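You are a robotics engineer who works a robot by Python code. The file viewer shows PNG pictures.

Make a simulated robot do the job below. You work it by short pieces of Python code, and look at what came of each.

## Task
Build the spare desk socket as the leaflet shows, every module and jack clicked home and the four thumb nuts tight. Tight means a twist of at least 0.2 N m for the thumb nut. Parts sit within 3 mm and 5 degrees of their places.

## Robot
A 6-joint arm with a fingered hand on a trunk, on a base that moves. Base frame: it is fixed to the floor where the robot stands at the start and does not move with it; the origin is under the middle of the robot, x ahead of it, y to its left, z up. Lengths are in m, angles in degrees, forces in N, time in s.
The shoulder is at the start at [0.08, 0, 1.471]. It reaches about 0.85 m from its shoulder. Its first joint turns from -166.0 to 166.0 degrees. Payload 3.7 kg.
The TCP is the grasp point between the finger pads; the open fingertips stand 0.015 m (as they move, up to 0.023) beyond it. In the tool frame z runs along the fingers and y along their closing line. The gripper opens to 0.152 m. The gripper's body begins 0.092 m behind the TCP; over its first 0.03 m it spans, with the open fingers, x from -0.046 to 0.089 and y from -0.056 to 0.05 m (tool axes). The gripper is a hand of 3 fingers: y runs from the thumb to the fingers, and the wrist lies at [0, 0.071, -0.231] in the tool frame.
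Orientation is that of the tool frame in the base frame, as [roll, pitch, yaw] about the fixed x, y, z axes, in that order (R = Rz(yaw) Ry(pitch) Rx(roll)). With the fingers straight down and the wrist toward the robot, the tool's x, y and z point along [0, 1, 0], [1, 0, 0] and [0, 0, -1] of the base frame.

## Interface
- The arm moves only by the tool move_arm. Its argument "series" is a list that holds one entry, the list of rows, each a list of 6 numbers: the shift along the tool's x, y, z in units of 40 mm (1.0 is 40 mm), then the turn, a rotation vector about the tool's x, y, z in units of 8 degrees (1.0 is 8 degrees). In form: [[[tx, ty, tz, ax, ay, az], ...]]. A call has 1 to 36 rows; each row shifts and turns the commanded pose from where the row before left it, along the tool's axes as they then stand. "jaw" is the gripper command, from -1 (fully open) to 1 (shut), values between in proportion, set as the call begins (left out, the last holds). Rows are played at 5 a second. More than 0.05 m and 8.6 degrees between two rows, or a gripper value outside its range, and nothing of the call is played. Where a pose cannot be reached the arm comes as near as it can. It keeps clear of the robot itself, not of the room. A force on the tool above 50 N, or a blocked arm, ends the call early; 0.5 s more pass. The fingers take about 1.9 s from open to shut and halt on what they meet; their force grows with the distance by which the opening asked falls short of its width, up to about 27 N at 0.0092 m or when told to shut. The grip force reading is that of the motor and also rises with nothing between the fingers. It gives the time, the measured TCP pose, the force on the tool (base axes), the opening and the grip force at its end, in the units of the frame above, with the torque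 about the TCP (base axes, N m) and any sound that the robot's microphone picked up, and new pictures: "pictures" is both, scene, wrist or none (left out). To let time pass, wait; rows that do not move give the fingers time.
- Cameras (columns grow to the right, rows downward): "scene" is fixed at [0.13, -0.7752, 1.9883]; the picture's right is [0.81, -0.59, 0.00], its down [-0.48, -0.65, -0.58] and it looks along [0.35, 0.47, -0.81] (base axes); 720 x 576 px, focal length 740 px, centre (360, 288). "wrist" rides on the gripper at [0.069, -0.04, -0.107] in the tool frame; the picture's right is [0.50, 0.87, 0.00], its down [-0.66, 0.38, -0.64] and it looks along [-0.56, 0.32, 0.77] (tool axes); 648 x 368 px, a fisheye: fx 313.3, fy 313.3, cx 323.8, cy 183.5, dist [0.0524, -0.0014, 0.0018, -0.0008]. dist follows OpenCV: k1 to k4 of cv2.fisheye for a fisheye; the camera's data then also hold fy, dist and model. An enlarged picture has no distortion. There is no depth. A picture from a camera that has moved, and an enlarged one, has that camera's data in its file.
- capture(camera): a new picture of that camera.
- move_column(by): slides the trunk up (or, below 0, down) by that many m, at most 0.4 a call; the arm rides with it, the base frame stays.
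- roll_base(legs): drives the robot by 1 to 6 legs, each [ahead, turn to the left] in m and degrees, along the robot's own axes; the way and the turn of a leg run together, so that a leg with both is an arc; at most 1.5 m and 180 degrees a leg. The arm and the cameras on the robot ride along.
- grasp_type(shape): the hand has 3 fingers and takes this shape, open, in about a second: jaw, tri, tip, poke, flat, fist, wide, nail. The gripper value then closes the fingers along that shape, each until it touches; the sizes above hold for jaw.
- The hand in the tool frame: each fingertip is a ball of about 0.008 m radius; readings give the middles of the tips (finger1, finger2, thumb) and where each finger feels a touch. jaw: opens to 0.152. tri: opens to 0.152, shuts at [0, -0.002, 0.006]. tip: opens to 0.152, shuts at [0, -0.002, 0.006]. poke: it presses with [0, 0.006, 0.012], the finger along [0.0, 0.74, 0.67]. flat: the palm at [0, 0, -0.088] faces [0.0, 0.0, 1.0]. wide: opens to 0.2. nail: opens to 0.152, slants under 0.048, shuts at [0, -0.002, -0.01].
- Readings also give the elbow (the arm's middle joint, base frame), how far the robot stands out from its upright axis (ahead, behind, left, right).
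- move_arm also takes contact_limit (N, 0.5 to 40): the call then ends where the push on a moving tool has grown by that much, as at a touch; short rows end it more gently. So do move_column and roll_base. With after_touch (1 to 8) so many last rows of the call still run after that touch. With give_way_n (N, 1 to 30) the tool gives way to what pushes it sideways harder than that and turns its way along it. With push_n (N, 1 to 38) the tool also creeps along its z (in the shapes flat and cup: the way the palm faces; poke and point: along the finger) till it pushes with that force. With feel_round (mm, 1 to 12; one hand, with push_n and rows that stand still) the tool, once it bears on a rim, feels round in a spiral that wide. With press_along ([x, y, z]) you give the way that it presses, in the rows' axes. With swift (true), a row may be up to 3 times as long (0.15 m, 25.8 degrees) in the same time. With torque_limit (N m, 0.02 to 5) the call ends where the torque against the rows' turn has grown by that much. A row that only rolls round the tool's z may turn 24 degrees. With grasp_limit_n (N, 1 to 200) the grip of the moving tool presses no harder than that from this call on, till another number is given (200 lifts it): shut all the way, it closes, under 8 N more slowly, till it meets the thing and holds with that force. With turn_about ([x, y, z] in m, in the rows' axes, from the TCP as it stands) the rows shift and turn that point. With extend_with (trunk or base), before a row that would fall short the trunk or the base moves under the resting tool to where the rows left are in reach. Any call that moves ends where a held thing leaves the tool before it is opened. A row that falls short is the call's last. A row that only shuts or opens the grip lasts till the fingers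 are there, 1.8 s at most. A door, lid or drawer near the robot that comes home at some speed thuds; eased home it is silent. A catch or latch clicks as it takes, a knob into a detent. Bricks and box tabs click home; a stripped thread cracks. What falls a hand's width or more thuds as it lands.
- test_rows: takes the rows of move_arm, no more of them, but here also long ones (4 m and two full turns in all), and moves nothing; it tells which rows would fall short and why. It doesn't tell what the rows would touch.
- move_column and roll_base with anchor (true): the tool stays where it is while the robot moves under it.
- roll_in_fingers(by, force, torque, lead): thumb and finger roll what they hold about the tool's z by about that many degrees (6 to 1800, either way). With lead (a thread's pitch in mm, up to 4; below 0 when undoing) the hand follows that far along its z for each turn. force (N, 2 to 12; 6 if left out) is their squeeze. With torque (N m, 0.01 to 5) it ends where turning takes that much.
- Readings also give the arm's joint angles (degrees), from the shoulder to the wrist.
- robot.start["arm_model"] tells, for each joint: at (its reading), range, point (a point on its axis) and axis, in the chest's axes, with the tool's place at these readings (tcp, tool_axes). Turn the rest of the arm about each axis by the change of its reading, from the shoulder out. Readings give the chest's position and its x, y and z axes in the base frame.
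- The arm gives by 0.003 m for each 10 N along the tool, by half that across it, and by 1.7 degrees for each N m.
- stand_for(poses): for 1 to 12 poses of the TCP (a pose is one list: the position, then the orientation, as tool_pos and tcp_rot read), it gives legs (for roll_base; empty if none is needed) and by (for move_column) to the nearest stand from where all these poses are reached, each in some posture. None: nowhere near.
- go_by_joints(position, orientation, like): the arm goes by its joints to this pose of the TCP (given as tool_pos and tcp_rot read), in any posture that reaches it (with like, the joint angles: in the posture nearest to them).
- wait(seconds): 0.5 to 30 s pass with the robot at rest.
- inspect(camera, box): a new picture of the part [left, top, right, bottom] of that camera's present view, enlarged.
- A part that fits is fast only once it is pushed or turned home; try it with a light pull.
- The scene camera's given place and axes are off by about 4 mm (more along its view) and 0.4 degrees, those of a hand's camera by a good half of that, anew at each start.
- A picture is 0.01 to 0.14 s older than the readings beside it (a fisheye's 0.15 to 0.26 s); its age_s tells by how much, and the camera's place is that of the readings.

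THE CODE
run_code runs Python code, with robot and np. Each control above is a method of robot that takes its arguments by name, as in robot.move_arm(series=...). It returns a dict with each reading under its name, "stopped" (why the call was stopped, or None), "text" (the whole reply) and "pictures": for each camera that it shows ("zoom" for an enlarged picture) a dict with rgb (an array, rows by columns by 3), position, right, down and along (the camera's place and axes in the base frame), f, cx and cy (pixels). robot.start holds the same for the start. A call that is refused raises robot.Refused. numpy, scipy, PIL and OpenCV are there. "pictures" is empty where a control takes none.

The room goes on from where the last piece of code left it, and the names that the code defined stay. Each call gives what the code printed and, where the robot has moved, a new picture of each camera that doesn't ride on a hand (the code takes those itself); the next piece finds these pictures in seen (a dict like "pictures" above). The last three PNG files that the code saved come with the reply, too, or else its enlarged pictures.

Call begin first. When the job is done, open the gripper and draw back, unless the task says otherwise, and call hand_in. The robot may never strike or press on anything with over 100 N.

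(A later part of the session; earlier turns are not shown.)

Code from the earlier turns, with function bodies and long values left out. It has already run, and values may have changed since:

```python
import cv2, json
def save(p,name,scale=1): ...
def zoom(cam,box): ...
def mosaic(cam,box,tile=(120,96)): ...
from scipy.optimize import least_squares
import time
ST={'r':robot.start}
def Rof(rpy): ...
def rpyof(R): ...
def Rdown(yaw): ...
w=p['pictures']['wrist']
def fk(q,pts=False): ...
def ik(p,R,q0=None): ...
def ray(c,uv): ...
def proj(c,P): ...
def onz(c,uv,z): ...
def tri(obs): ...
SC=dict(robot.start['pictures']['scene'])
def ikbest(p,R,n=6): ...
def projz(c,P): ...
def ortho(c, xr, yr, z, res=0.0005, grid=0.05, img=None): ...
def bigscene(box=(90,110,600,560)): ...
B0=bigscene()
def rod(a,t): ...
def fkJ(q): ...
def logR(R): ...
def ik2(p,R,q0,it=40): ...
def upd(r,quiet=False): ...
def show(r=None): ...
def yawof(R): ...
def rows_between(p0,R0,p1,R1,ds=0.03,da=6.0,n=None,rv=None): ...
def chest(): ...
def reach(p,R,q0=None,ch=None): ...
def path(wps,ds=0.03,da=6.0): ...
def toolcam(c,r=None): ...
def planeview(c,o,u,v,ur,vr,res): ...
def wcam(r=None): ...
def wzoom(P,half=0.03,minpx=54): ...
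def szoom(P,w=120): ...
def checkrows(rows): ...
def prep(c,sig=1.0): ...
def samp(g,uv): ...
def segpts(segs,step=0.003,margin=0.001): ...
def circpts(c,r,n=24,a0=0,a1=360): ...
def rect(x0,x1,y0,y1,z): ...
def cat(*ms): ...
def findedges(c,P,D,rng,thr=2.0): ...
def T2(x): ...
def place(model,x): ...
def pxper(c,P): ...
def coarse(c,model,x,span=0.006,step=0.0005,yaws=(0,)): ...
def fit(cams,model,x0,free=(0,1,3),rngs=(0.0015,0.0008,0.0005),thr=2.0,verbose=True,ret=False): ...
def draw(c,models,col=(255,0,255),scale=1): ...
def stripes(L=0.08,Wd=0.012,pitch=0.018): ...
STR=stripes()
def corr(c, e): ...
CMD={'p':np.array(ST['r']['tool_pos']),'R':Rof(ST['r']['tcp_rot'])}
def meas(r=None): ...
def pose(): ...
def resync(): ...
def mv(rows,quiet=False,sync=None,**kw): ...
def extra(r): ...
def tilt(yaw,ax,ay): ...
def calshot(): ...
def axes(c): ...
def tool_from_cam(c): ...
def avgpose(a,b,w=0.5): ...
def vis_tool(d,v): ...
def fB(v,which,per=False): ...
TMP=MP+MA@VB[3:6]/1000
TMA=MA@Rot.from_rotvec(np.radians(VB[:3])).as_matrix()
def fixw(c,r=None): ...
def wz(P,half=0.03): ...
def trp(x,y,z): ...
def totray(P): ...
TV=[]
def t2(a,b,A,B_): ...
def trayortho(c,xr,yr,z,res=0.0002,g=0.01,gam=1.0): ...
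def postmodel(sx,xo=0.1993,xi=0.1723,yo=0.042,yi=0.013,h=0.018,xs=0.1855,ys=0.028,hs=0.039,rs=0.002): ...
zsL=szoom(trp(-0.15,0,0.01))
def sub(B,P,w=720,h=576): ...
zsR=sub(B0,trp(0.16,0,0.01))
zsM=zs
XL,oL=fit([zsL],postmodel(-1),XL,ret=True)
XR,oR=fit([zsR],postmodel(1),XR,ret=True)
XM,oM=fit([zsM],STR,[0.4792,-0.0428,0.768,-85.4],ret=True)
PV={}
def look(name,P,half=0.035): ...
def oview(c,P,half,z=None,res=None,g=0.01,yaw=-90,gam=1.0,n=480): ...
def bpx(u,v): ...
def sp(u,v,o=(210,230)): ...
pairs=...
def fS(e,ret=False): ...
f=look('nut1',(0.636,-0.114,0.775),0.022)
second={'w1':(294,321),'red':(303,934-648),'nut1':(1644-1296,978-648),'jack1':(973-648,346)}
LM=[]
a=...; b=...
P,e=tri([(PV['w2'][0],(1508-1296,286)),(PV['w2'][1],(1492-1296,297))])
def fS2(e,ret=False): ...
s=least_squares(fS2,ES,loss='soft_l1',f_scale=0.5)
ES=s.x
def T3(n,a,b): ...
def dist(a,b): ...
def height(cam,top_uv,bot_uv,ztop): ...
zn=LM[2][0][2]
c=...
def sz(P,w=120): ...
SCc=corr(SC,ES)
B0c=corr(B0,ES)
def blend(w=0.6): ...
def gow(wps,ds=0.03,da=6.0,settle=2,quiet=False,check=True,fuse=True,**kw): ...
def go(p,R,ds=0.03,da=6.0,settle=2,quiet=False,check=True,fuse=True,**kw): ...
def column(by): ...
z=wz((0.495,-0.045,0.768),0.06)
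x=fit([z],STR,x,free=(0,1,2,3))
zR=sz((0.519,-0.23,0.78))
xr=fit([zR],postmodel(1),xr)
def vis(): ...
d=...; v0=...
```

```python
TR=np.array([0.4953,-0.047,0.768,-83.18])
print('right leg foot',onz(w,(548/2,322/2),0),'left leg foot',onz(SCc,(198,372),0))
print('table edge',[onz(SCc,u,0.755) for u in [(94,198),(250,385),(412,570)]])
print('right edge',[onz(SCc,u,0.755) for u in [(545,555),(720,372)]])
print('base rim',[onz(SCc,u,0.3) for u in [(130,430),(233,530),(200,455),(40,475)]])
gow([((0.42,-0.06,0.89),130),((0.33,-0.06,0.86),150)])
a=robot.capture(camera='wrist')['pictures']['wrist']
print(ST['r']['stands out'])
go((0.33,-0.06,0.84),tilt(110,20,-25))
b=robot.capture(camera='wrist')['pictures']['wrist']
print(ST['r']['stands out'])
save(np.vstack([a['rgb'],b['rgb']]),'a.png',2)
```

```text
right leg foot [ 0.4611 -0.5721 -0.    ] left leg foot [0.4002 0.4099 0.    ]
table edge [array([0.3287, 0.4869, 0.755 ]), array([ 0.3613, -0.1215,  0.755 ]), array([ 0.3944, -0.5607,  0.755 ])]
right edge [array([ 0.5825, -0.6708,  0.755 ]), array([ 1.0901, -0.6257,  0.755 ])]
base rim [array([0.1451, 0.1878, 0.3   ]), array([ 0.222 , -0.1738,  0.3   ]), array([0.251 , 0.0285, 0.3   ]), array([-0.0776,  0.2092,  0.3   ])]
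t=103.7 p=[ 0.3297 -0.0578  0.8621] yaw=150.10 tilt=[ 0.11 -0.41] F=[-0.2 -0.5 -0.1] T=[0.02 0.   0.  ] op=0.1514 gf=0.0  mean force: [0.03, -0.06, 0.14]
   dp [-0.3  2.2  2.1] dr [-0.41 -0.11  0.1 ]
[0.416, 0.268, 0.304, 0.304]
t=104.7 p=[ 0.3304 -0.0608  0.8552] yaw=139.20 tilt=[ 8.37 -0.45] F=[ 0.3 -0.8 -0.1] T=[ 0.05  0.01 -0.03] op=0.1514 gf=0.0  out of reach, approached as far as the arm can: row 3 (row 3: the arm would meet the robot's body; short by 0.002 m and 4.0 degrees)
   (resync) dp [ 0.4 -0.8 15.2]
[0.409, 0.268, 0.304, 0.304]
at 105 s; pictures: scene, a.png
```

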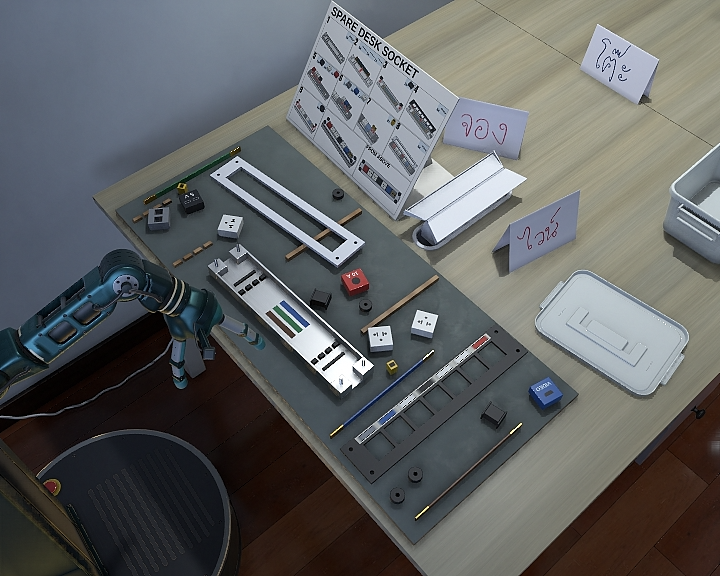

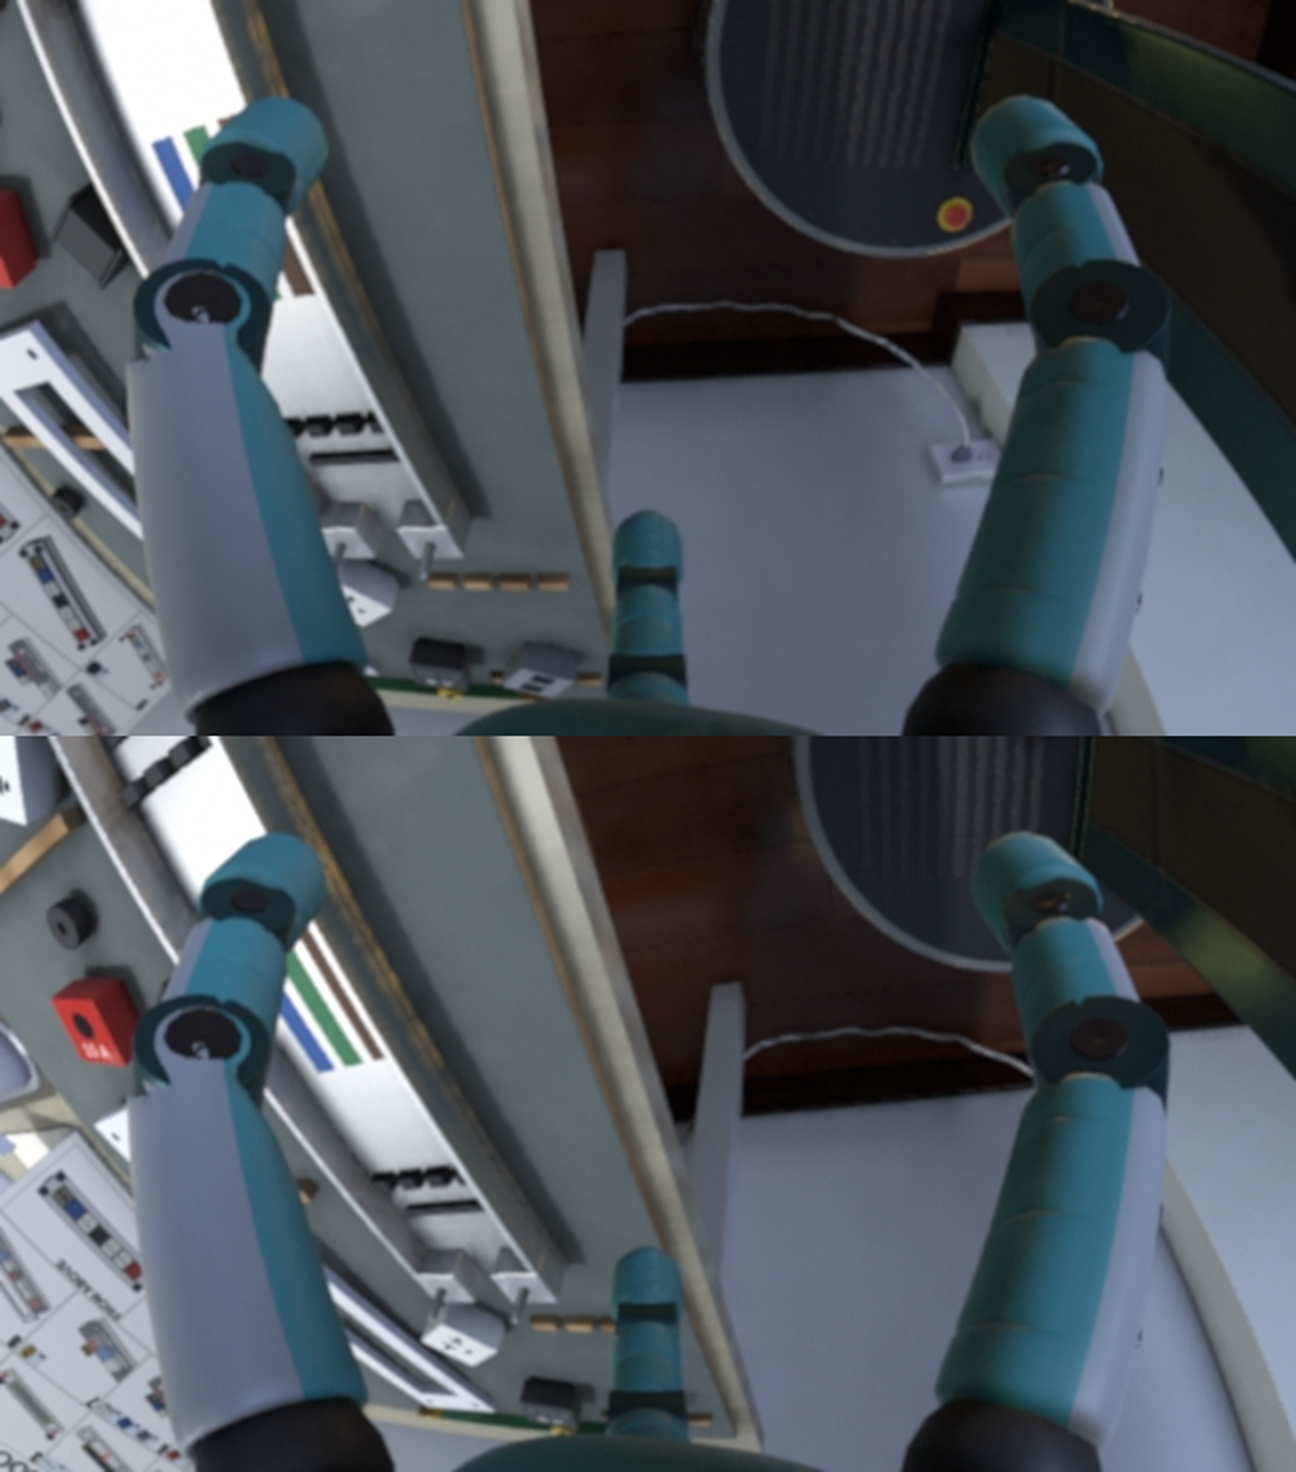

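```python
print(ST['r']['joint angles'],ST['r']['elbow'],ST['r']['chest position'])
go((0.47,-0.06,0.88),125)
RS=np.arange(0.2,0.701,0.02);DZ=np.arange(-0.8,-0.299,0.02);YS=np.arange(0,171,10)
FE=np.zeros((len(RS),len(DZ),len(YS)),bool)
t0=time.time()
def okq(q,e): return e<0.3 and q[3]>20 and q[5]>-113 and abs(q[6])<169 and q[1]>-14 and q[3]<135
qy=np.array([0,20,0,60,0,-100,0.])
for k,y in enumerate(YS):
    qy,e=ik2(np.array([0.40,0,-0.68]),Rdown(y),qy,100)
    for j,dz in enumerate(DZ):
        q=qy.copy()
        for i,r_ in enumerate(RS):
            if np.hypot(r_,dz)>0.86: break
            qq,e=ik2(np.array([0.08+r_,0,dz]),Rdown(y),q,25)
            FE[i,j,k]=okq(qq,e)
            if e<0.3: q=qq
print(time.time()-t0)
print('dz    '+' '.join('%7d'%y for y in YS))
for j in range(0,len(DZ),2):
    print('%.2f '%DZ[j]+' '.join(('%3d-%3d'%(RS[FE[:,j,k]].min()*100+.5,RS[FE[:,j,k]].max()*100+.5)) if FE[:,j,k].any() else '   -   ' for k in range(len(YS))))
```

```text
[4.4, -21.4, 0.0, 132.8, -23.6, -70.5, -142.4] [-0.0153, 0.0067, 1.0116] [0.0011, -0.0002, 1.3421]
t=106.4 p=[ 0.4685 -0.0591  0.88  ] yaw=125.20 tilt=[ 0.01 -0.36] F=[ 0.1 -0.2 -0.1] T=[-0.04 -0.02  0.  ] op=0.1514 gf=0.0  mean force: [-0.04, 0.08, -0.13]
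   dp [-1.5  0.9  0. ] dr [-0.36 -0.01  0.2 ]
107.24038910865784
dz          0      10      20      30      40      50      60      70      80      90     100     110     120     130     140     150     160     170
-0.80    -       -       -       -       -       -       -       -       -       -     20- 20  20- 22  20- 22  20- 24  20- 24  20- 26  20- 26  20- 26
-0.76  20- 22  20- 22  20- 22  20- 22  20- 22  20- 24  20- 24  20- 26  20- 26  20- 28  20- 28  20- 30  20- 32  20- 32  20- 34  20- 34  20- 36  22- 36
-0.72  20- 28  20- 28  20- 28  20- 28  20- 30  20- 30  20- 30  20- 32  20- 32  20- 34  20- 36  20- 36  20- 38  22- 38  22- 40  24- 40  24- 42  24- 42
-0.68  22- 32  22- 32  20- 32  20- 34  20- 34  20- 34  20- 36  20- 36  20- 38  20- 40  20- 40  22- 42  22- 42  24- 44  26- 44  26- 46  26- 46  28- 46
-0.64  34- 36  34- 36  34- 36  32- 38  30- 38  26- 38  20- 40  20- 40  20- 42  20- 44  22- 44  22- 46  24- 46  26- 48  26- 48  28- 50  28- 50  28- 50
-0.60  40- 40  40- 40  40- 40  40- 40  38- 42  38- 42  34- 44  24- 44  20- 46  22- 46  22- 48  24- 50  26- 50  26- 52  28- 52  28- 54  28- 54  30- 54
-0.56    -       -     44- 44  44- 44  44- 44  44- 46  42- 46  36- 48  28- 48  22- 50  22- 50  24- 52  26- 54  26- 54  28- 56  28- 56  30- 56  30- 56
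-0.52    -       -       -       -       -     48- 48  46- 48  44- 50  38- 50  30- 52  22- 54  24- 54  24- 56  26- 56  26- 58  28- 58  28- 58  28- 60
-0.48    -       -       -       -       -     50- 50  50- 50  48- 52  46- 52  40- 54  32- 56  22- 56  24- 58  24- 58  26- 60  26- 60  28- 60  28- 62
-0.44    -       -       -       -       -     52- 52  52- 52  52- 54  50- 54  46- 56  40- 56  32- 58  26- 60  26- 60  28- 62  28- 62  30- 62  52- 62
-0.40    -       -       -       -       -       -     54- 54  54- 54  52- 56  50- 56  46- 58  42- 60  36- 60  30- 62  32- 62  32- 64  32- 64  58- 64
-0.36    -       -       -       -       -       -       -     56- 56  56- 56  54- 58  50- 60  46- 60  42- 62  38- 62  34- 64  34- 64  36- 64  62- 66
-0.32    -       -       -       -       -       -       -       -     58- 58  56- 58  54- 60  50- 62  48- 62  44- 64  42- 64  40- 64  40- 66  64- 66
at 106 s; pictures: scene
```

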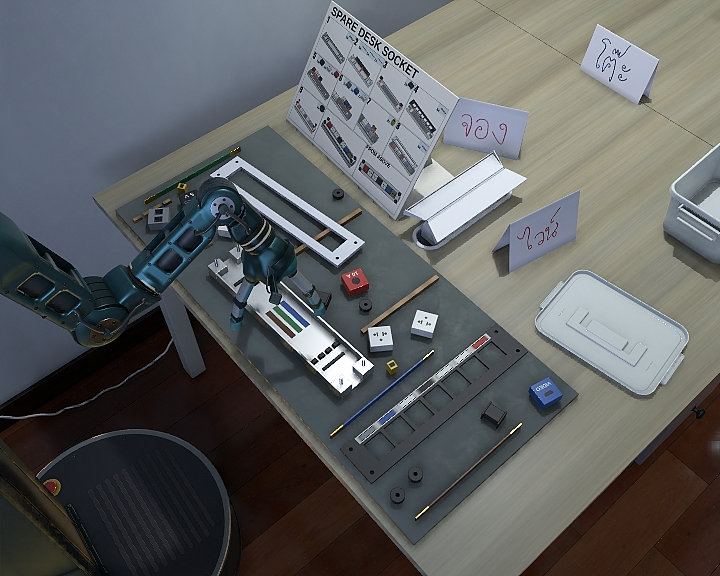

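```python
ims=[]
for shp in ['jaw','tri','tip']:
    upd(robot.grasp_type(shape=shp),True);row=[]
    for j in [0.35,0.85]:
        r=mv([[0]*6]*8,jaw=j,quiet=True)
        z=zoom('wrist',[170,90,400,260]);row.append(z['rgb'])
        print(shp,j,r['opening'],r['fingertips'])
    ims.append(np.vstack(row))
save(np.hstack(ims),'a.png',0.8)
```

```text
jaw 0.35 0.0493 [[0.0278, 0.0166, 0.0057], [-0.0293, 0.0159, 0.0067], [0.0001, -0.0332, 0.0068]]
jaw 0.85 0.0116 [[0.0122, 0.0074, 0.0061], [-0.0112, 0.0062, 0.0063], [0.0003, -0.0132, 0.0063]]
tri 0.35 0.0489 [[0.0273, 0.0157, 0.0058], [-0.0282, 0.0165, 0.0064], [0.0004, -0.0325, 0.0063]]
tri 0.85 0.0114 [[0.0123, 0.0072, 0.0056], [-0.0118, 0.0064, 0.0057], [-0.0005, -0.0142, 0.0061]]
tip 0.35 0.0486 [[0.028, 0.0161, 0.0058], [-0.0277, 0.0157, 0.0054], [-0.0004, -0.0332, 0.0056]]
tip 0.85 0.0117 [[0.0123, 0.0068, 0.0059], [-0.0108, 0.0071, 0.0066], [-0.0001, -0.0141, 0.0066]]
at 128 s; pictures: scene, a.png
```

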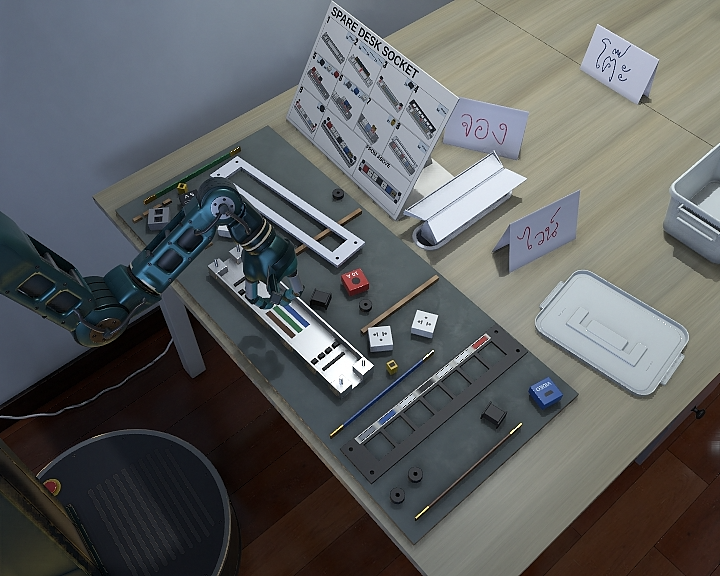

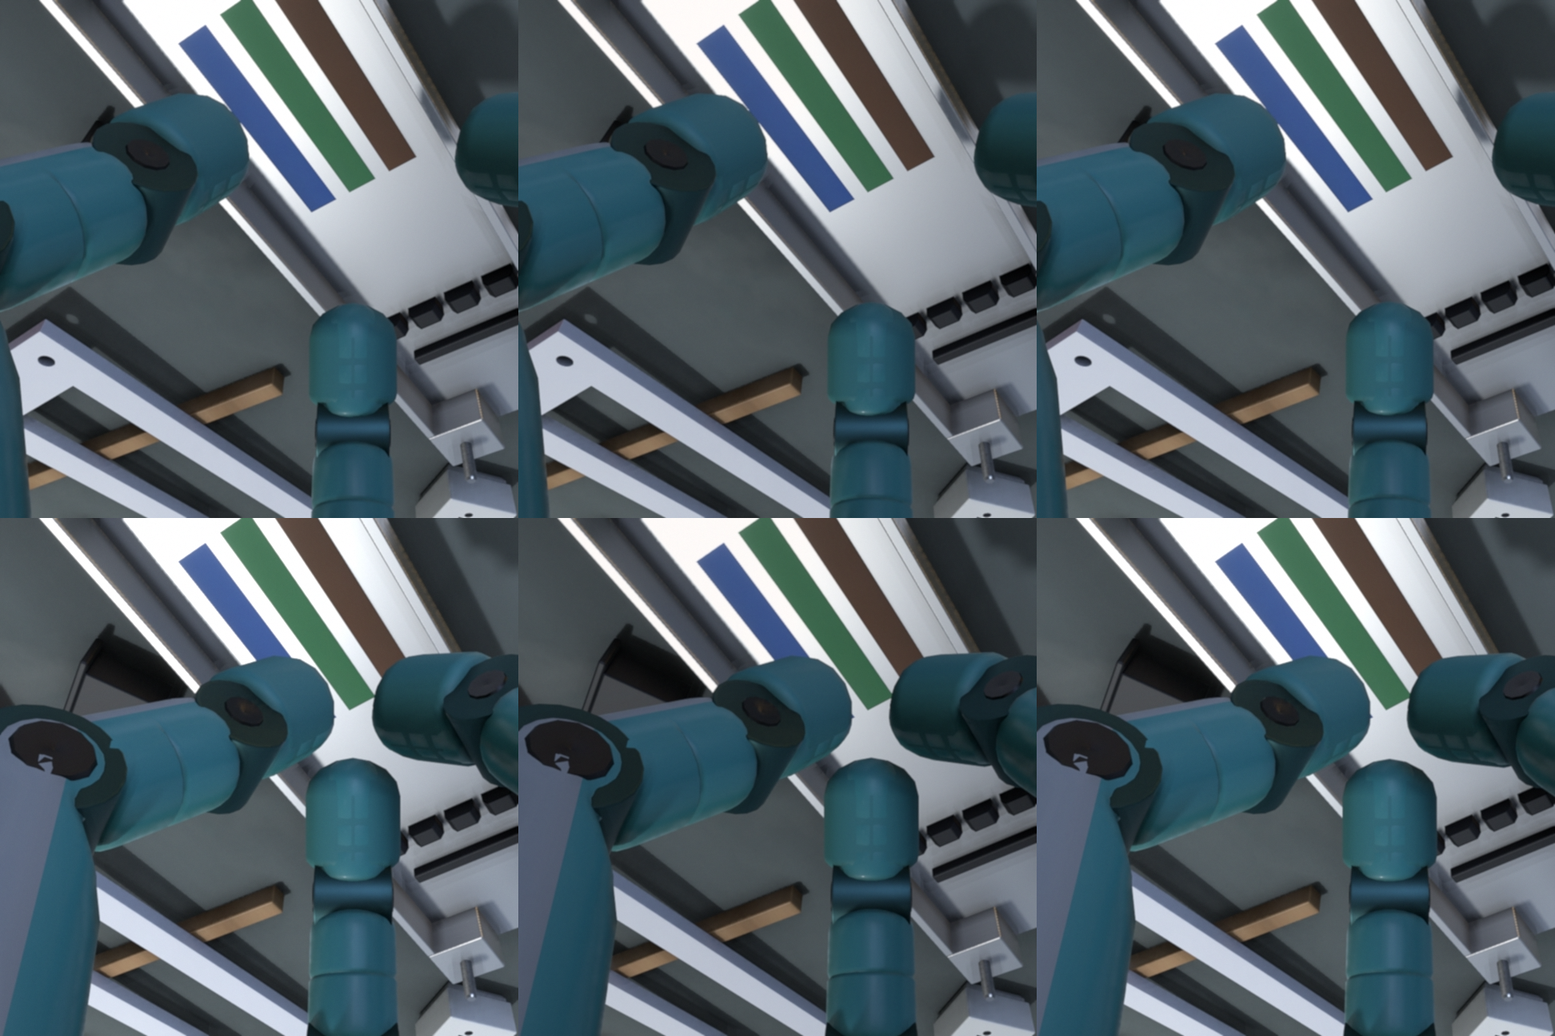

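```python
def relcam(c,x):
    # camera expressed in the frame of object pose x
    p,R=T2(x);d={k:v for k,v in c.items()};d['position']=R.T@(c['position']-p)
    for k in ('right','down','along'): d[k]=R.T@c[k]
    return d
def pm(sx): return postmodel(sx,xi=0.1718,ys=0.0283,hs=0.0392,rs=0.0021)
RC=[]
for v,sx in zip(TV,(-1,-1,1,1)):
    x=fit([v],pm(sx),np.r_[v['x'],0,0],free=(0,1,2,3));RC.append(relcam(v,x))
def up(c,box,s=4,gam=0.5):
    im=c['rgb'][box[1]:box[3],box[0]:box[2]];im=(255*(im/255.)**gam).astype(np.uint8)
    return cv2.resize(im,None,fx=s,fy=s,interpolation=cv2.INTER_CUBIC)
def teeth(sx,h,w,pitch=0.018,x0=0.106,x1=0.114):
    return segpts(sum([rect(sx*x0,sx*x1,k*pitch-w/2,k*pitch+w/2,h) for k in (-1.5,-.5,.5,1.5)],[]),step=0.001)
ims=[]
for h in (0.008,0.010):
    ims.append(np.hstack([oview(c,(sx*0.11,0,h),0.02,yaw=0,g=0.009,gam=0.5,n=400) for c,sx in zip(RC,(-1,-1,1,1))]))
save(np.vstack(ims),'a.png')
print([c['position'] for c in RC])
```

```text
fit [  0.4851  -0.0472   0.7685 -85.5388   0.       0.    ] n [129] med 0.08 mm inl 0.95
fit [  0.4848  -0.0451   0.7681 -85.8126   0.       0.    ] n [130] med 0.08 mm inl 0.91
fit [  0.486   -0.0465   0.7675 -85.8538   0.       0.    ] n [131] med 0.07 mm inl 0.94
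fit [  0.4844  -0.047    0.7694 -85.3884   0.       0.    ] n [130] med 0.10 mm inl 0.84
[array([-0.0931, -0.0682,  0.2059]), array([-0.0688, -0.0061,  0.1908]), array([ 0.1957, -0.0724,  0.2087]), array([ 0.2553, -0.0268,  0.1927])]
at 128 s; pictures: a.png
```

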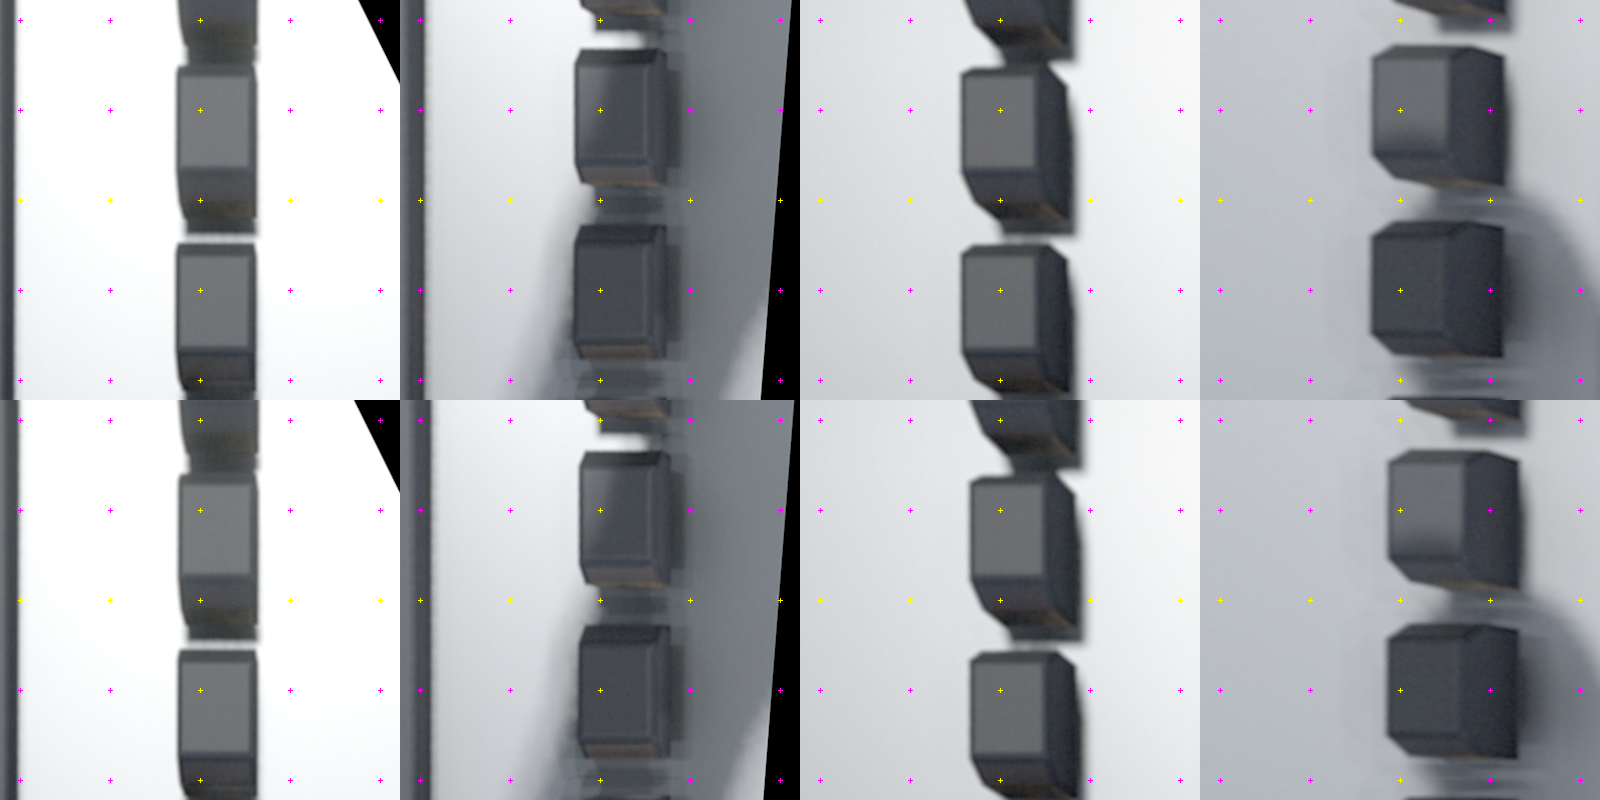

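```python
upd(robot.grasp_type(shape='tip'),True)
go((0.42,-0.08,0.84),120,jaw=0.5)
column(0.06)
def roll(legs,**kw):
    r=upd(robot.roll_base(legs=legs,**kw));resync();print(r['robot x, y, heading'],r['chest position'],r['stands out']);return r
roll([[0.15,0]])
print(ST['r']['text'])
```

```text
t=130.6 p=[ 0.4211 -0.0795  0.8393] yaw=120.20 tilt=[ 0.27 -0.07] F=[ 0.6  0.8 -0.1] T=[0.03 0.   0.  ] op=0.0385 gf=0.0  mean force: [-0.02, 0.01, -0.13]
   dp [ 1.1  0.5 -0.7] dr [-0.07 -0.27  0.2 ]
t=131.9 p=[ 0.4198 -0.08    0.9   ] yaw=120.20 tilt=[ 0.14 -0.04] F=[0.2 0.  0.9] T=[-0.03 -0.01 -0.01] op=0.0383 gf=0.1  
t=133.5 p=[ 0.5697 -0.0798  0.9024] yaw=120.20 tilt=[ 0.36 -0.02] F=[0.4 0.  0.1] T=[-0.02 -0.04 -0.04] op=0.0383 gf=0.1  
[0.152, -0.0014, 0.2] [0.1489, 0.0007, 1.4007] [0.468, 0.268, 0.304, 0.304]
clock: 133.5
tool_pos: [0.5697, -0.0798, 0.9024]
tcp_rot: [-179.8, 0.3, -149.8]
ft_force: [0.4, 0.0, 0.1]
ft_torque: [-0.02, -0.04, -0.04]
opening: 0.0383
grip_force: 0.1
shape: tip
fingertips: [[0.0232, 0.014, 0.0062], [-0.024, 0.0145, 0.0062], [0.0, -0.0263, 0.0062]]
joint angles: [3.5, 2.6, 0.0, 110.3, -32.3, -88.2, -129.8]
elbow: [0.2828, -0.004, 1.0637]
trunk travel left (down, up): [-0.761, 0.079]
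robot x, y, heading: [0.152, -0.0014, 0.2]
stands out: [0.468, 0.268, 0.304, 0.304]
chest position: [0.1489, 0.0007, 1.4007]
chest axes: [[1.0, 0.0, 0.0025], [0.0, 1.0, 0.0], [-0.0025, 0.0, 1.0]]
at 134 s; pictures: scene
```

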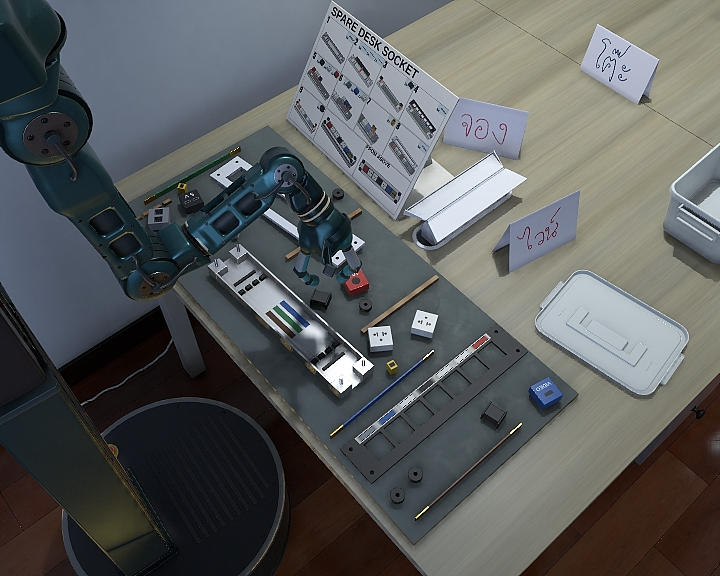

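```python
go((0.53,-0.25,0.85),80)
zb=[wz((0.55,-0.285,0.77),0.035),wz((0.655,-0.277,0.77),0.03),wz((0.44,-0.293,0.77),0.03)]
save(np.hstack([z['rgb'] for z in zb if z is not None]),'a.png')
print([z is None for z in zb])
save(np.hstack([oview(B0c,P,0.02,yaw=4.5,g=0.005) for P in [(0.43,-0.296,0.773),(0.55,-0.286,0.773),(0.66,-0.278,0.773)]]),'b.png')
```

```text
t=135.6 p=[ 0.5326 -0.2478  0.8468] yaw=79.80 tilt=[-0.12 -0.08] F=[-0.5  0.2  0.1] T=[ 0.03 -0.01  0.02] op=0.0384 gf=0.0  mean force: [-0.28, -0.44, -0.39]
   dp [ 2.6  2.2 -3.2] dr [-0.08  0.12 -0.2 ]
[False, False, True]
at 136 s; pictures: scene, a.png, b.png
```

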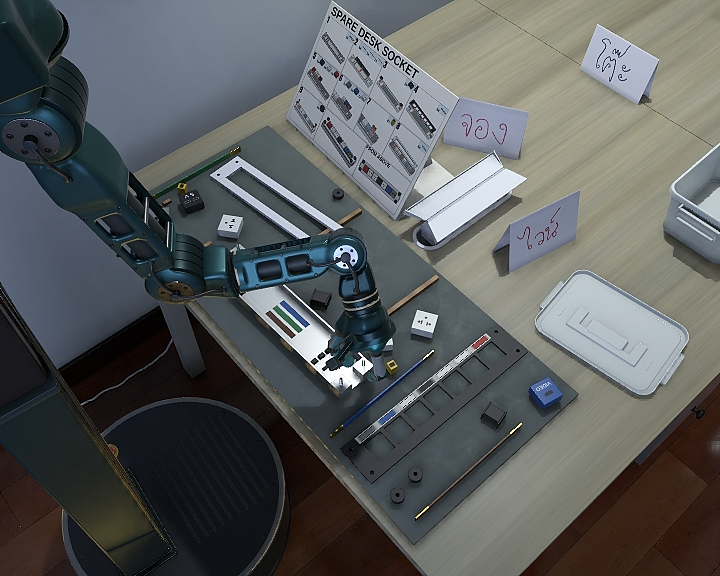

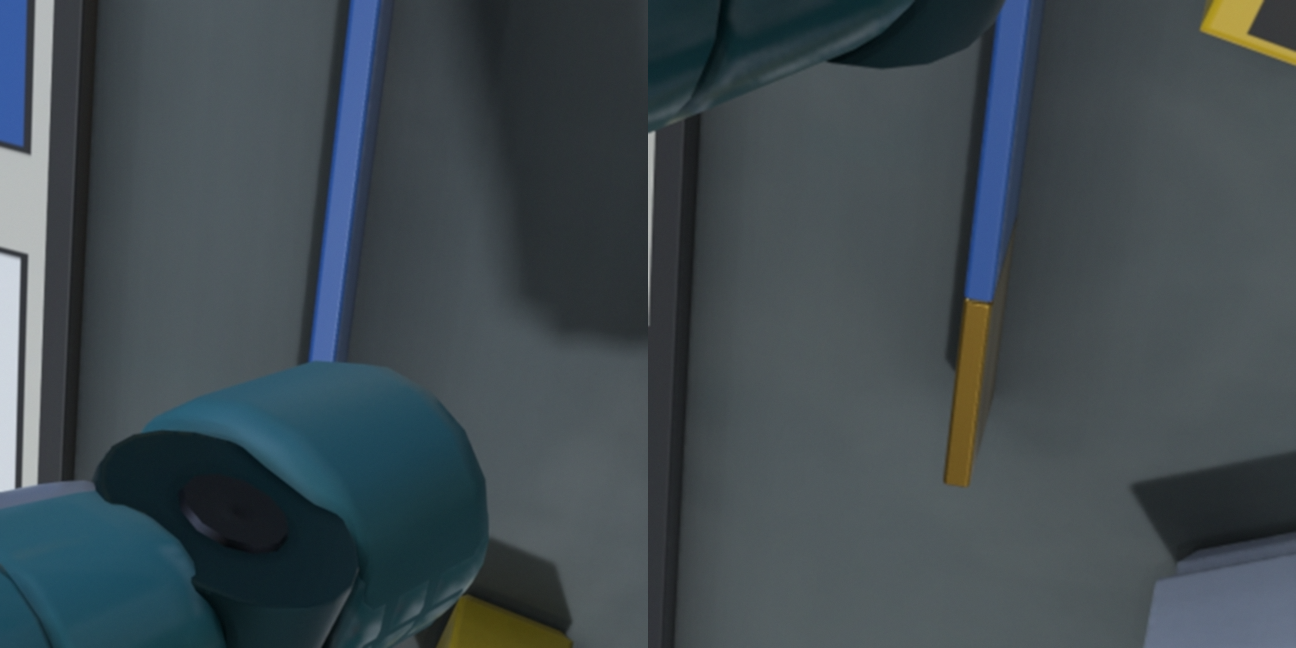

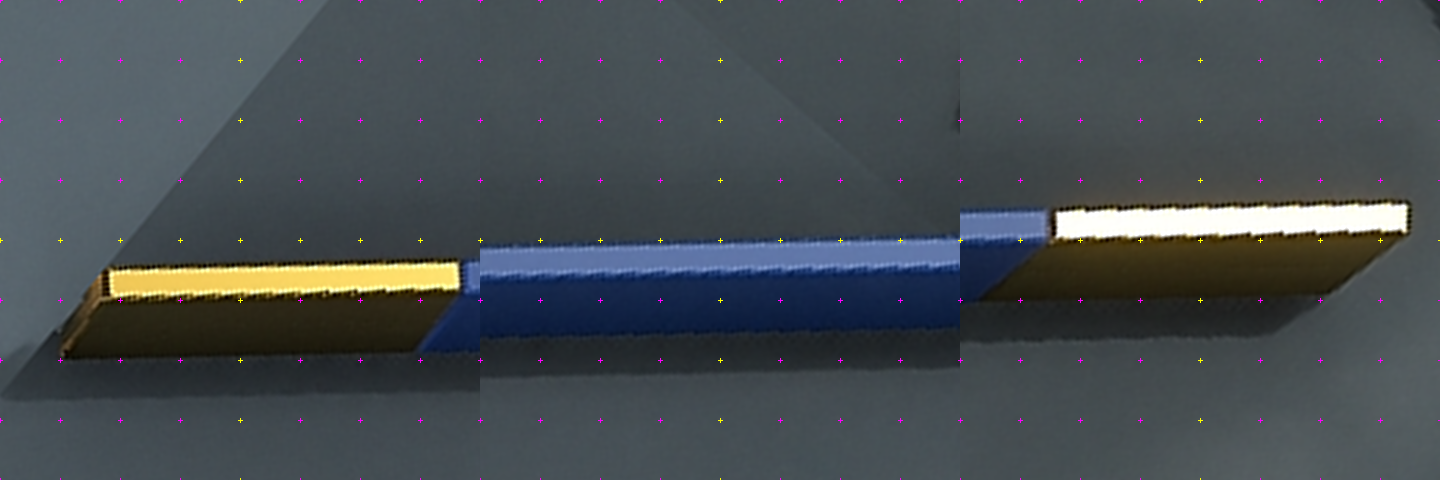

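```python
def boxedges(cam,x,lo,hi,step=0.003,margin=0.001,top=True,vert=True):
    # visible edges of a box in object frame, for a camera, object pose x
    p,R=T2(x[:6]);cp=R.T@(cam['position']-p);segs=[]
    vis={(0,0):cp[0]<lo[0],(0,1):cp[0]>hi[0],(1,0):cp[1]<lo[1],(1,1):cp[1]>hi[1],(2,0):cp[2]<lo[2],(2,1):cp[2]>hi[2]}
    b=[lo,hi]
    for ax in range(3):
        if ax==2 and not vert: continue
        o=[k for k in range(3) if k!=ax]
        for i in (0,1):
            for j in (0,1):
                if vis[(o[0],i)] or vis[(o[1],j)]:
                    a=np.zeros(3);a[o[0]]=b[i][o[0]];a[o[1]]=b[j][o[1]];c=a.copy();a[ax]=lo[ax];c[ax]=hi[ax];segs.append((a,c))
    return segpts(segs,step,margin)
def barmodel(cam,x,L=0.13,t=0.0015,h=0.012):
    m=boxedges(cam,x,(-L,-t,-h),(L,t,0),step=0.004)
    p,R=T2(x[:6]);s=np.sign((R.T@(cam['position']-p))[1])
    ex=[((sx*0.1,s*t,0),(sx*0.1,s*t,-h)) for sx in (-1,1)]+[((sx*a,-t,0),(sx*a,t,0)) for sx in (-1,1) for a in (0.1,L)]
    return cat(m,segpts(ex,0.0007,0.0005))
sb=[sz((0.47,-0.293,0.773)),sz((0.63,-0.28,0.773))]
x=np.array([0.548,-0.2875,0.773,5.7,0,0])
x=coarse(sb[0],barmodel(sb[0],x),x,0.002,0.00025)
xb=fit(sb,[barmodel(c,x) for c in sb],x,free=(0,1,3),rngs=(0.001,0.0007,0.0005))
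zb=[z for z in zb if z is not None]
xw=coarse(zb[1],barmodel(zb[1],xb),xb,0.003,0.00025)
xw=fit(zb,[barmodel(c,xw) for c in zb],xw,free=(0,1,3),rngs=(0.001,0.0007,0.0005))
save(np.hstack([draw(c,place(barmodel(c,xb),xb)) for c in sb]),'a.png')
save(np.hstack([draw(c,place(barmodel(c,xw),xw)) for c in zb]),'b.png')
```

```text
fit [ 0.5477 -0.288   0.773   5.6126  0.      0.    ] n [183, 159] med 0.15 mm inl 0.66
fit [ 0.5493 -0.2879  0.773   5.4781  0.      0.    ] n [32, 77] med 0.08 mm inl 0.96
at 136 s; pictures: a.png, b.png
```

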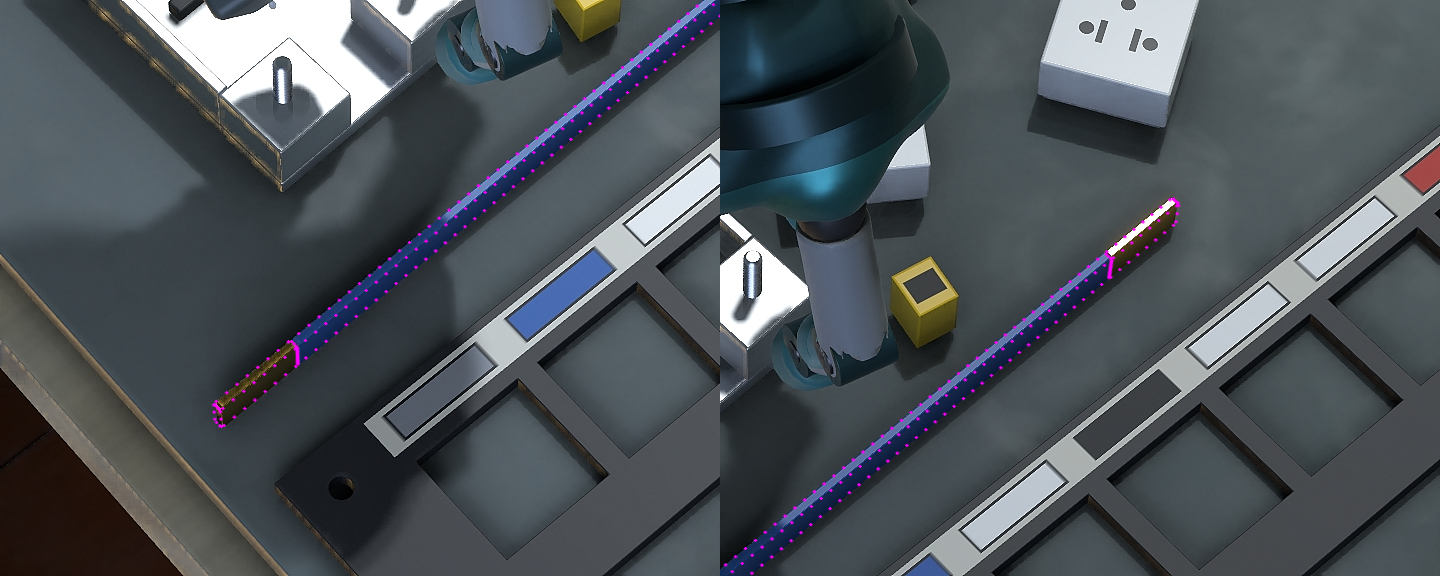

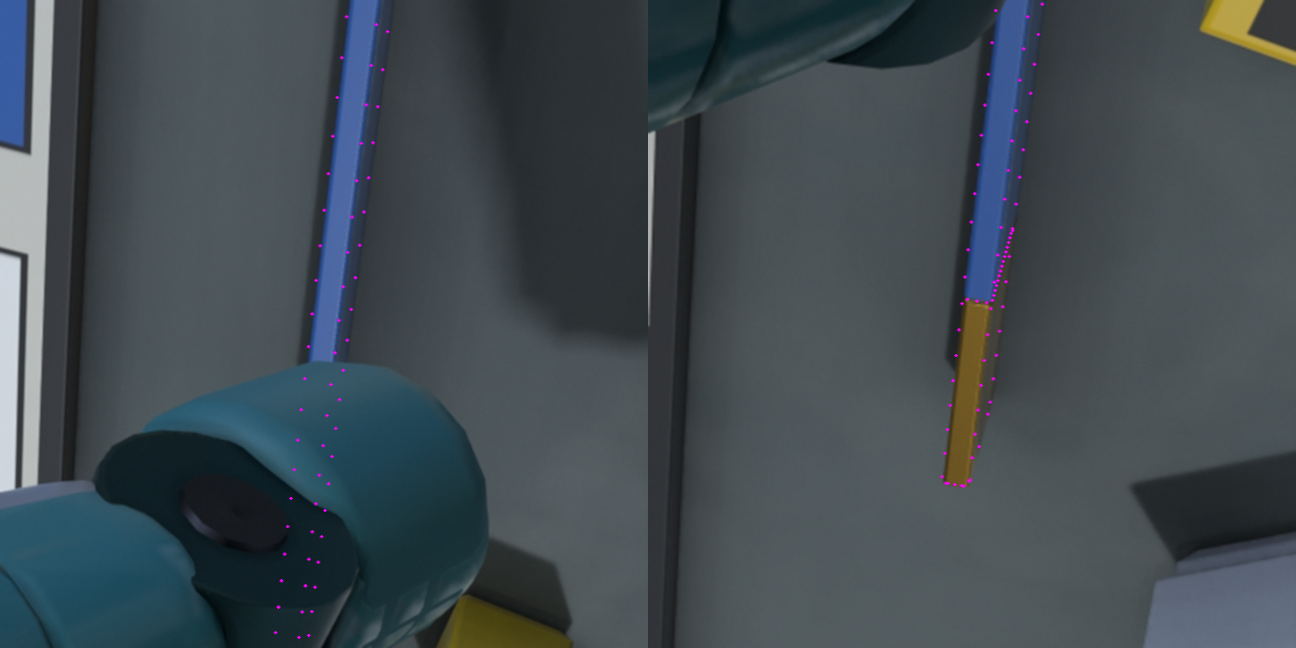

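```python
MAT=0.761
def jawfor(op): return float(np.clip(1-op/0.076,-1,1))
def rtip(op): return 0.0082+op/2
def fingerpts(op,ops=None):
    out=[]
    for k,a in enumerate((30,150,270)):
        r=rtip(op if ops is None else ops[k])
        xs=[0.0135,0.020,0.033,0.046,0.084]
        d=(np.interp(r,xs,[0.0252,0.0313,0.0426,0.053,0.085]),np.interp(r,xs,[-0.011,-0.0116,-0.0125,-0.014,-0.014]))
        if r<0.0135: d=(r+0.012,-0.011)
        m=(np.interp(r,xs,[0.0478,0.0535,0.061,0.067,0.075]),np.interp(r,xs,[-0.038,-0.039,-0.042,-0.0455,-0.047]))
        ch=[(r,0.006,0.008),d+(0.010,),m+(0.0105,),(0.04,-0.09,0.011)]
        for A,B_ in zip(ch[:-1],ch[1:]):
            for t in np.linspace(0,1,12):
                q=np.array(A)*(1-t)+np.array(B_)*t
                out.append((q[0]*np.cos(np.radians(a)),q[0]*np.sin(np.radians(a)),q[1],q[2],k))
    return np.array(out)
OB={}  # name: (pose x(4), [(lo,hi),...])
def traybox():
    b=[((-.2,-.042,-.007),(.2,.042,0))]
    for s in (-1,1):
        b.append(((-.2,min(s*.038,s*.042),0),(.2,max(s*.038,s*.042),.018)))
        for sx in (-1,1):
            b.append(((min(sx*.172,sx*.2),min(s*.013,s*.042),0),(max(sx*.172,sx*.2),max(s*.013,s*.042),.018)))
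            b.append(((sx*.1855-.0026,s*.0283-.0026,0),(sx*.1855+.0026,s*.0283+.0026,.0395)))
    return b
def B(hx,hy,h): return [((-hx,-hy,-h),(hx,hy,0))]
OB['tray']=(TR,traybox())
OB['jack1']=([0.5897,-0.2567,0.7835,-6],B(.0072,.0083,.022))
OB['carrier']=([0.617,-0.357,0.767,4.6],B(.2,.042,.006))
OB['w1']=([0.6105,-0.1985,0.7855,-30],B(.0215,.0215,.025))
def clear(p,R,op,skip=(),ops=None,top=4):
    if np.isscalar(R): R=Rdown(R)
    F=fingerpts(op,ops);P=F[:,:3]@R.T+np.array(p);res=[]
    for n,(x,bs) in OB.items():
        if n in skip: continue
        o,Ro=T2(x);L=(P-o)@Ro;best=(9,0)
        for lo,hi in bs:
            d=np.linalg.norm(np.maximum(np.maximum(np.array(lo)-L,L-np.array(hi)),0),axis=1)-F[:,3]
            if d.min()<best[0]: best=(d.min(),int(F[d.argmin(),4]))
        res.append((round(best[0]*1000,1),n,['f1','f2','th'][best[1]]))
    return [(float(a),b,c) for a,b,c in sorted(res)[:top]]
def dirv(a): return np.array([np.cos(np.radians(a)),np.sin(np.radians(a)),0])
BX=np.array([0.5485,-0.288,0.773,5.6])
for sh in (0,0.006,0.012):
    g=BX[:3]+dirv(5.6)*sh+dirv(-84.4)*0.0032+[0,0,0.0035]
    print(sh,g,clear(g,35.6,0.018),reach(g,Rdown(35.6)))
g=BX[:3]+dirv(5.6)*0.004+dirv(-84.4)*0.0032+[0,0,0.0035]
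for dz in (0,0.02,0.04,0.06): print(reach(g+[0,0,dz],Rdown(35.6)))
```

```text
0 [ 0.5488 -0.2912  0.7765] [(1.8, 'tray', 'f1'), (11.8, 'carrier', 'th'), (25.8, 'jack1', 'f1'), (47.9, 'w1', 'f1')] (array([ 33.6453,  34.8603,   0.    ,  32.1905, -37.0946, -84.8859, -59.8282]), np.float64(0.07301260977439582))
0.006 [ 0.5548 -0.2906  0.7765] [(1.9, 'tray', 'f1'), (11.9, 'carrier', 'th'), (19.9, 'jack1', 'f1'), (44.0, 'w1', 'f1')] (array([ 33.1675,  37.2546,   0.    ,  27.3435, -37.0909, -83.1974, -57.9923]), np.float64(0.03541395953519443))
0.012 [ 0.5608 -0.29    0.7765] [(3.5, 'tray', 'f1'), (12.0, 'carrier', 'th'), (13.9, 'jack1', 'f1'), (40.4, 'w1', 'f1')] (array([ 32.7006,  40.9208,   0.    ,  19.5682, -37.2871, -80.1676, -55.1466]), np.float64(0.06795982496076598))
(array([ 33.3252,  36.4055,   0.    ,  29.0783, -37.0839, -83.8203, -58.6455]), np.float64(0.020614064426906956))
(array([ 33.326 ,  32.2728,   0.    ,  42.0376, -36.8377, -90.8798, -63.9567]), np.float64(0.006634740942411502))
(array([ 33.3271,  30.1446,   0.    ,  50.569 , -37.0682, -95.996 , -67.812 ]), np.float64(0.02177777325598538))
(array([  33.3279,   28.8871,    0.    ,   57.2791,  -37.5435, -100.3357,  -71.1513]), np.float64(0.005167456592958972))
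at 136 s; pictures: none, as the robot has not moved
```

```python
p,R=pose();go(p+[0,0,0.025],R,quiet=True);column(-0.02)
g=BX[:3]+dirv(5.6)*0.005+dirv(-84.4)*0.0032+[0,0,0.0035]
go(g+[0,0,0.05],35.6,jaw=jawfor(0.018))
go(g+[0,0,0.018],35.6,ds=0.01,settle=4)
def barviews(x,ts=(-0.115,-0.05,0.05,0.115),half=0.025):
    p,R=T2(x);out=[]
    for t in ts:
        P=p+R@[t,0,-0.005];u=proj(wcam(),P)
        if 15<u[0]<633 and 5<u[1]<355: out.append(wz(P,half))
    return out
zb=barviews(BX)
x=np.r_[BX,0,0]
x=coarse(zb[0],barmodel(zb[0],x),x,0.002,0.00025)
xw=fit(zb,[barmodel(c,x) for c in zb],x,free=(0,1,3),rngs=(0.001,0.0007,0.0005))
save(np.hstack([draw(c,place(barmodel(c,xw),xw)) for c in zb]),'a.png',0.7)
print(zb[0]['tool'][0],yawof(zb[0]['tool'][1]))
save(sz(g),'b.png')
```

```text
t=137.3 p=[ 0.5326 -0.2491  0.8528] yaw=79.80 tilt=[-0.2   0.04] F=[ 0.4  0.6 -0.3] T=[ 0.02 -0.02  0.  ] op=0.0383 gf=0.0  
t=139.4 p=[ 0.5515 -0.2908  0.8256] yaw=35.80 tilt=[ 0.14 -0.02] F=[ 0.5 -0.5  0. ] T=[-0.01  0.01 -0.03] op=0.0174 gf=0.1  mean force: [-0.19, -0.5, -0.31]
   dp [-2.3 -0.1 -0.9] dr [-0.02 -0.14  0.2 ]
t=141.1 p=[ 0.5541 -0.2908  0.7952] yaw=35.90 tilt=[0.08 0.06] F=[ 0.1 -0.2 -0.9] T=[-0.01  0.02  0.  ] op=0.0174 gf=0.0  mean force: [0.07, -0.03, -0.09]
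   dp [ 0.3 -0.1  0.7] dr [ 0.06 -0.08  0.3 ]
fit [ 0.5483 -0.2887  0.773   5.5021  0.      0.    ] n [42, 58, 72] med 0.11 mm inl 0.86
[ 0.5537 -0.2912  0.7958] 35.91820241559585
at 141 s; pictures: scene, a.png, b.png
```

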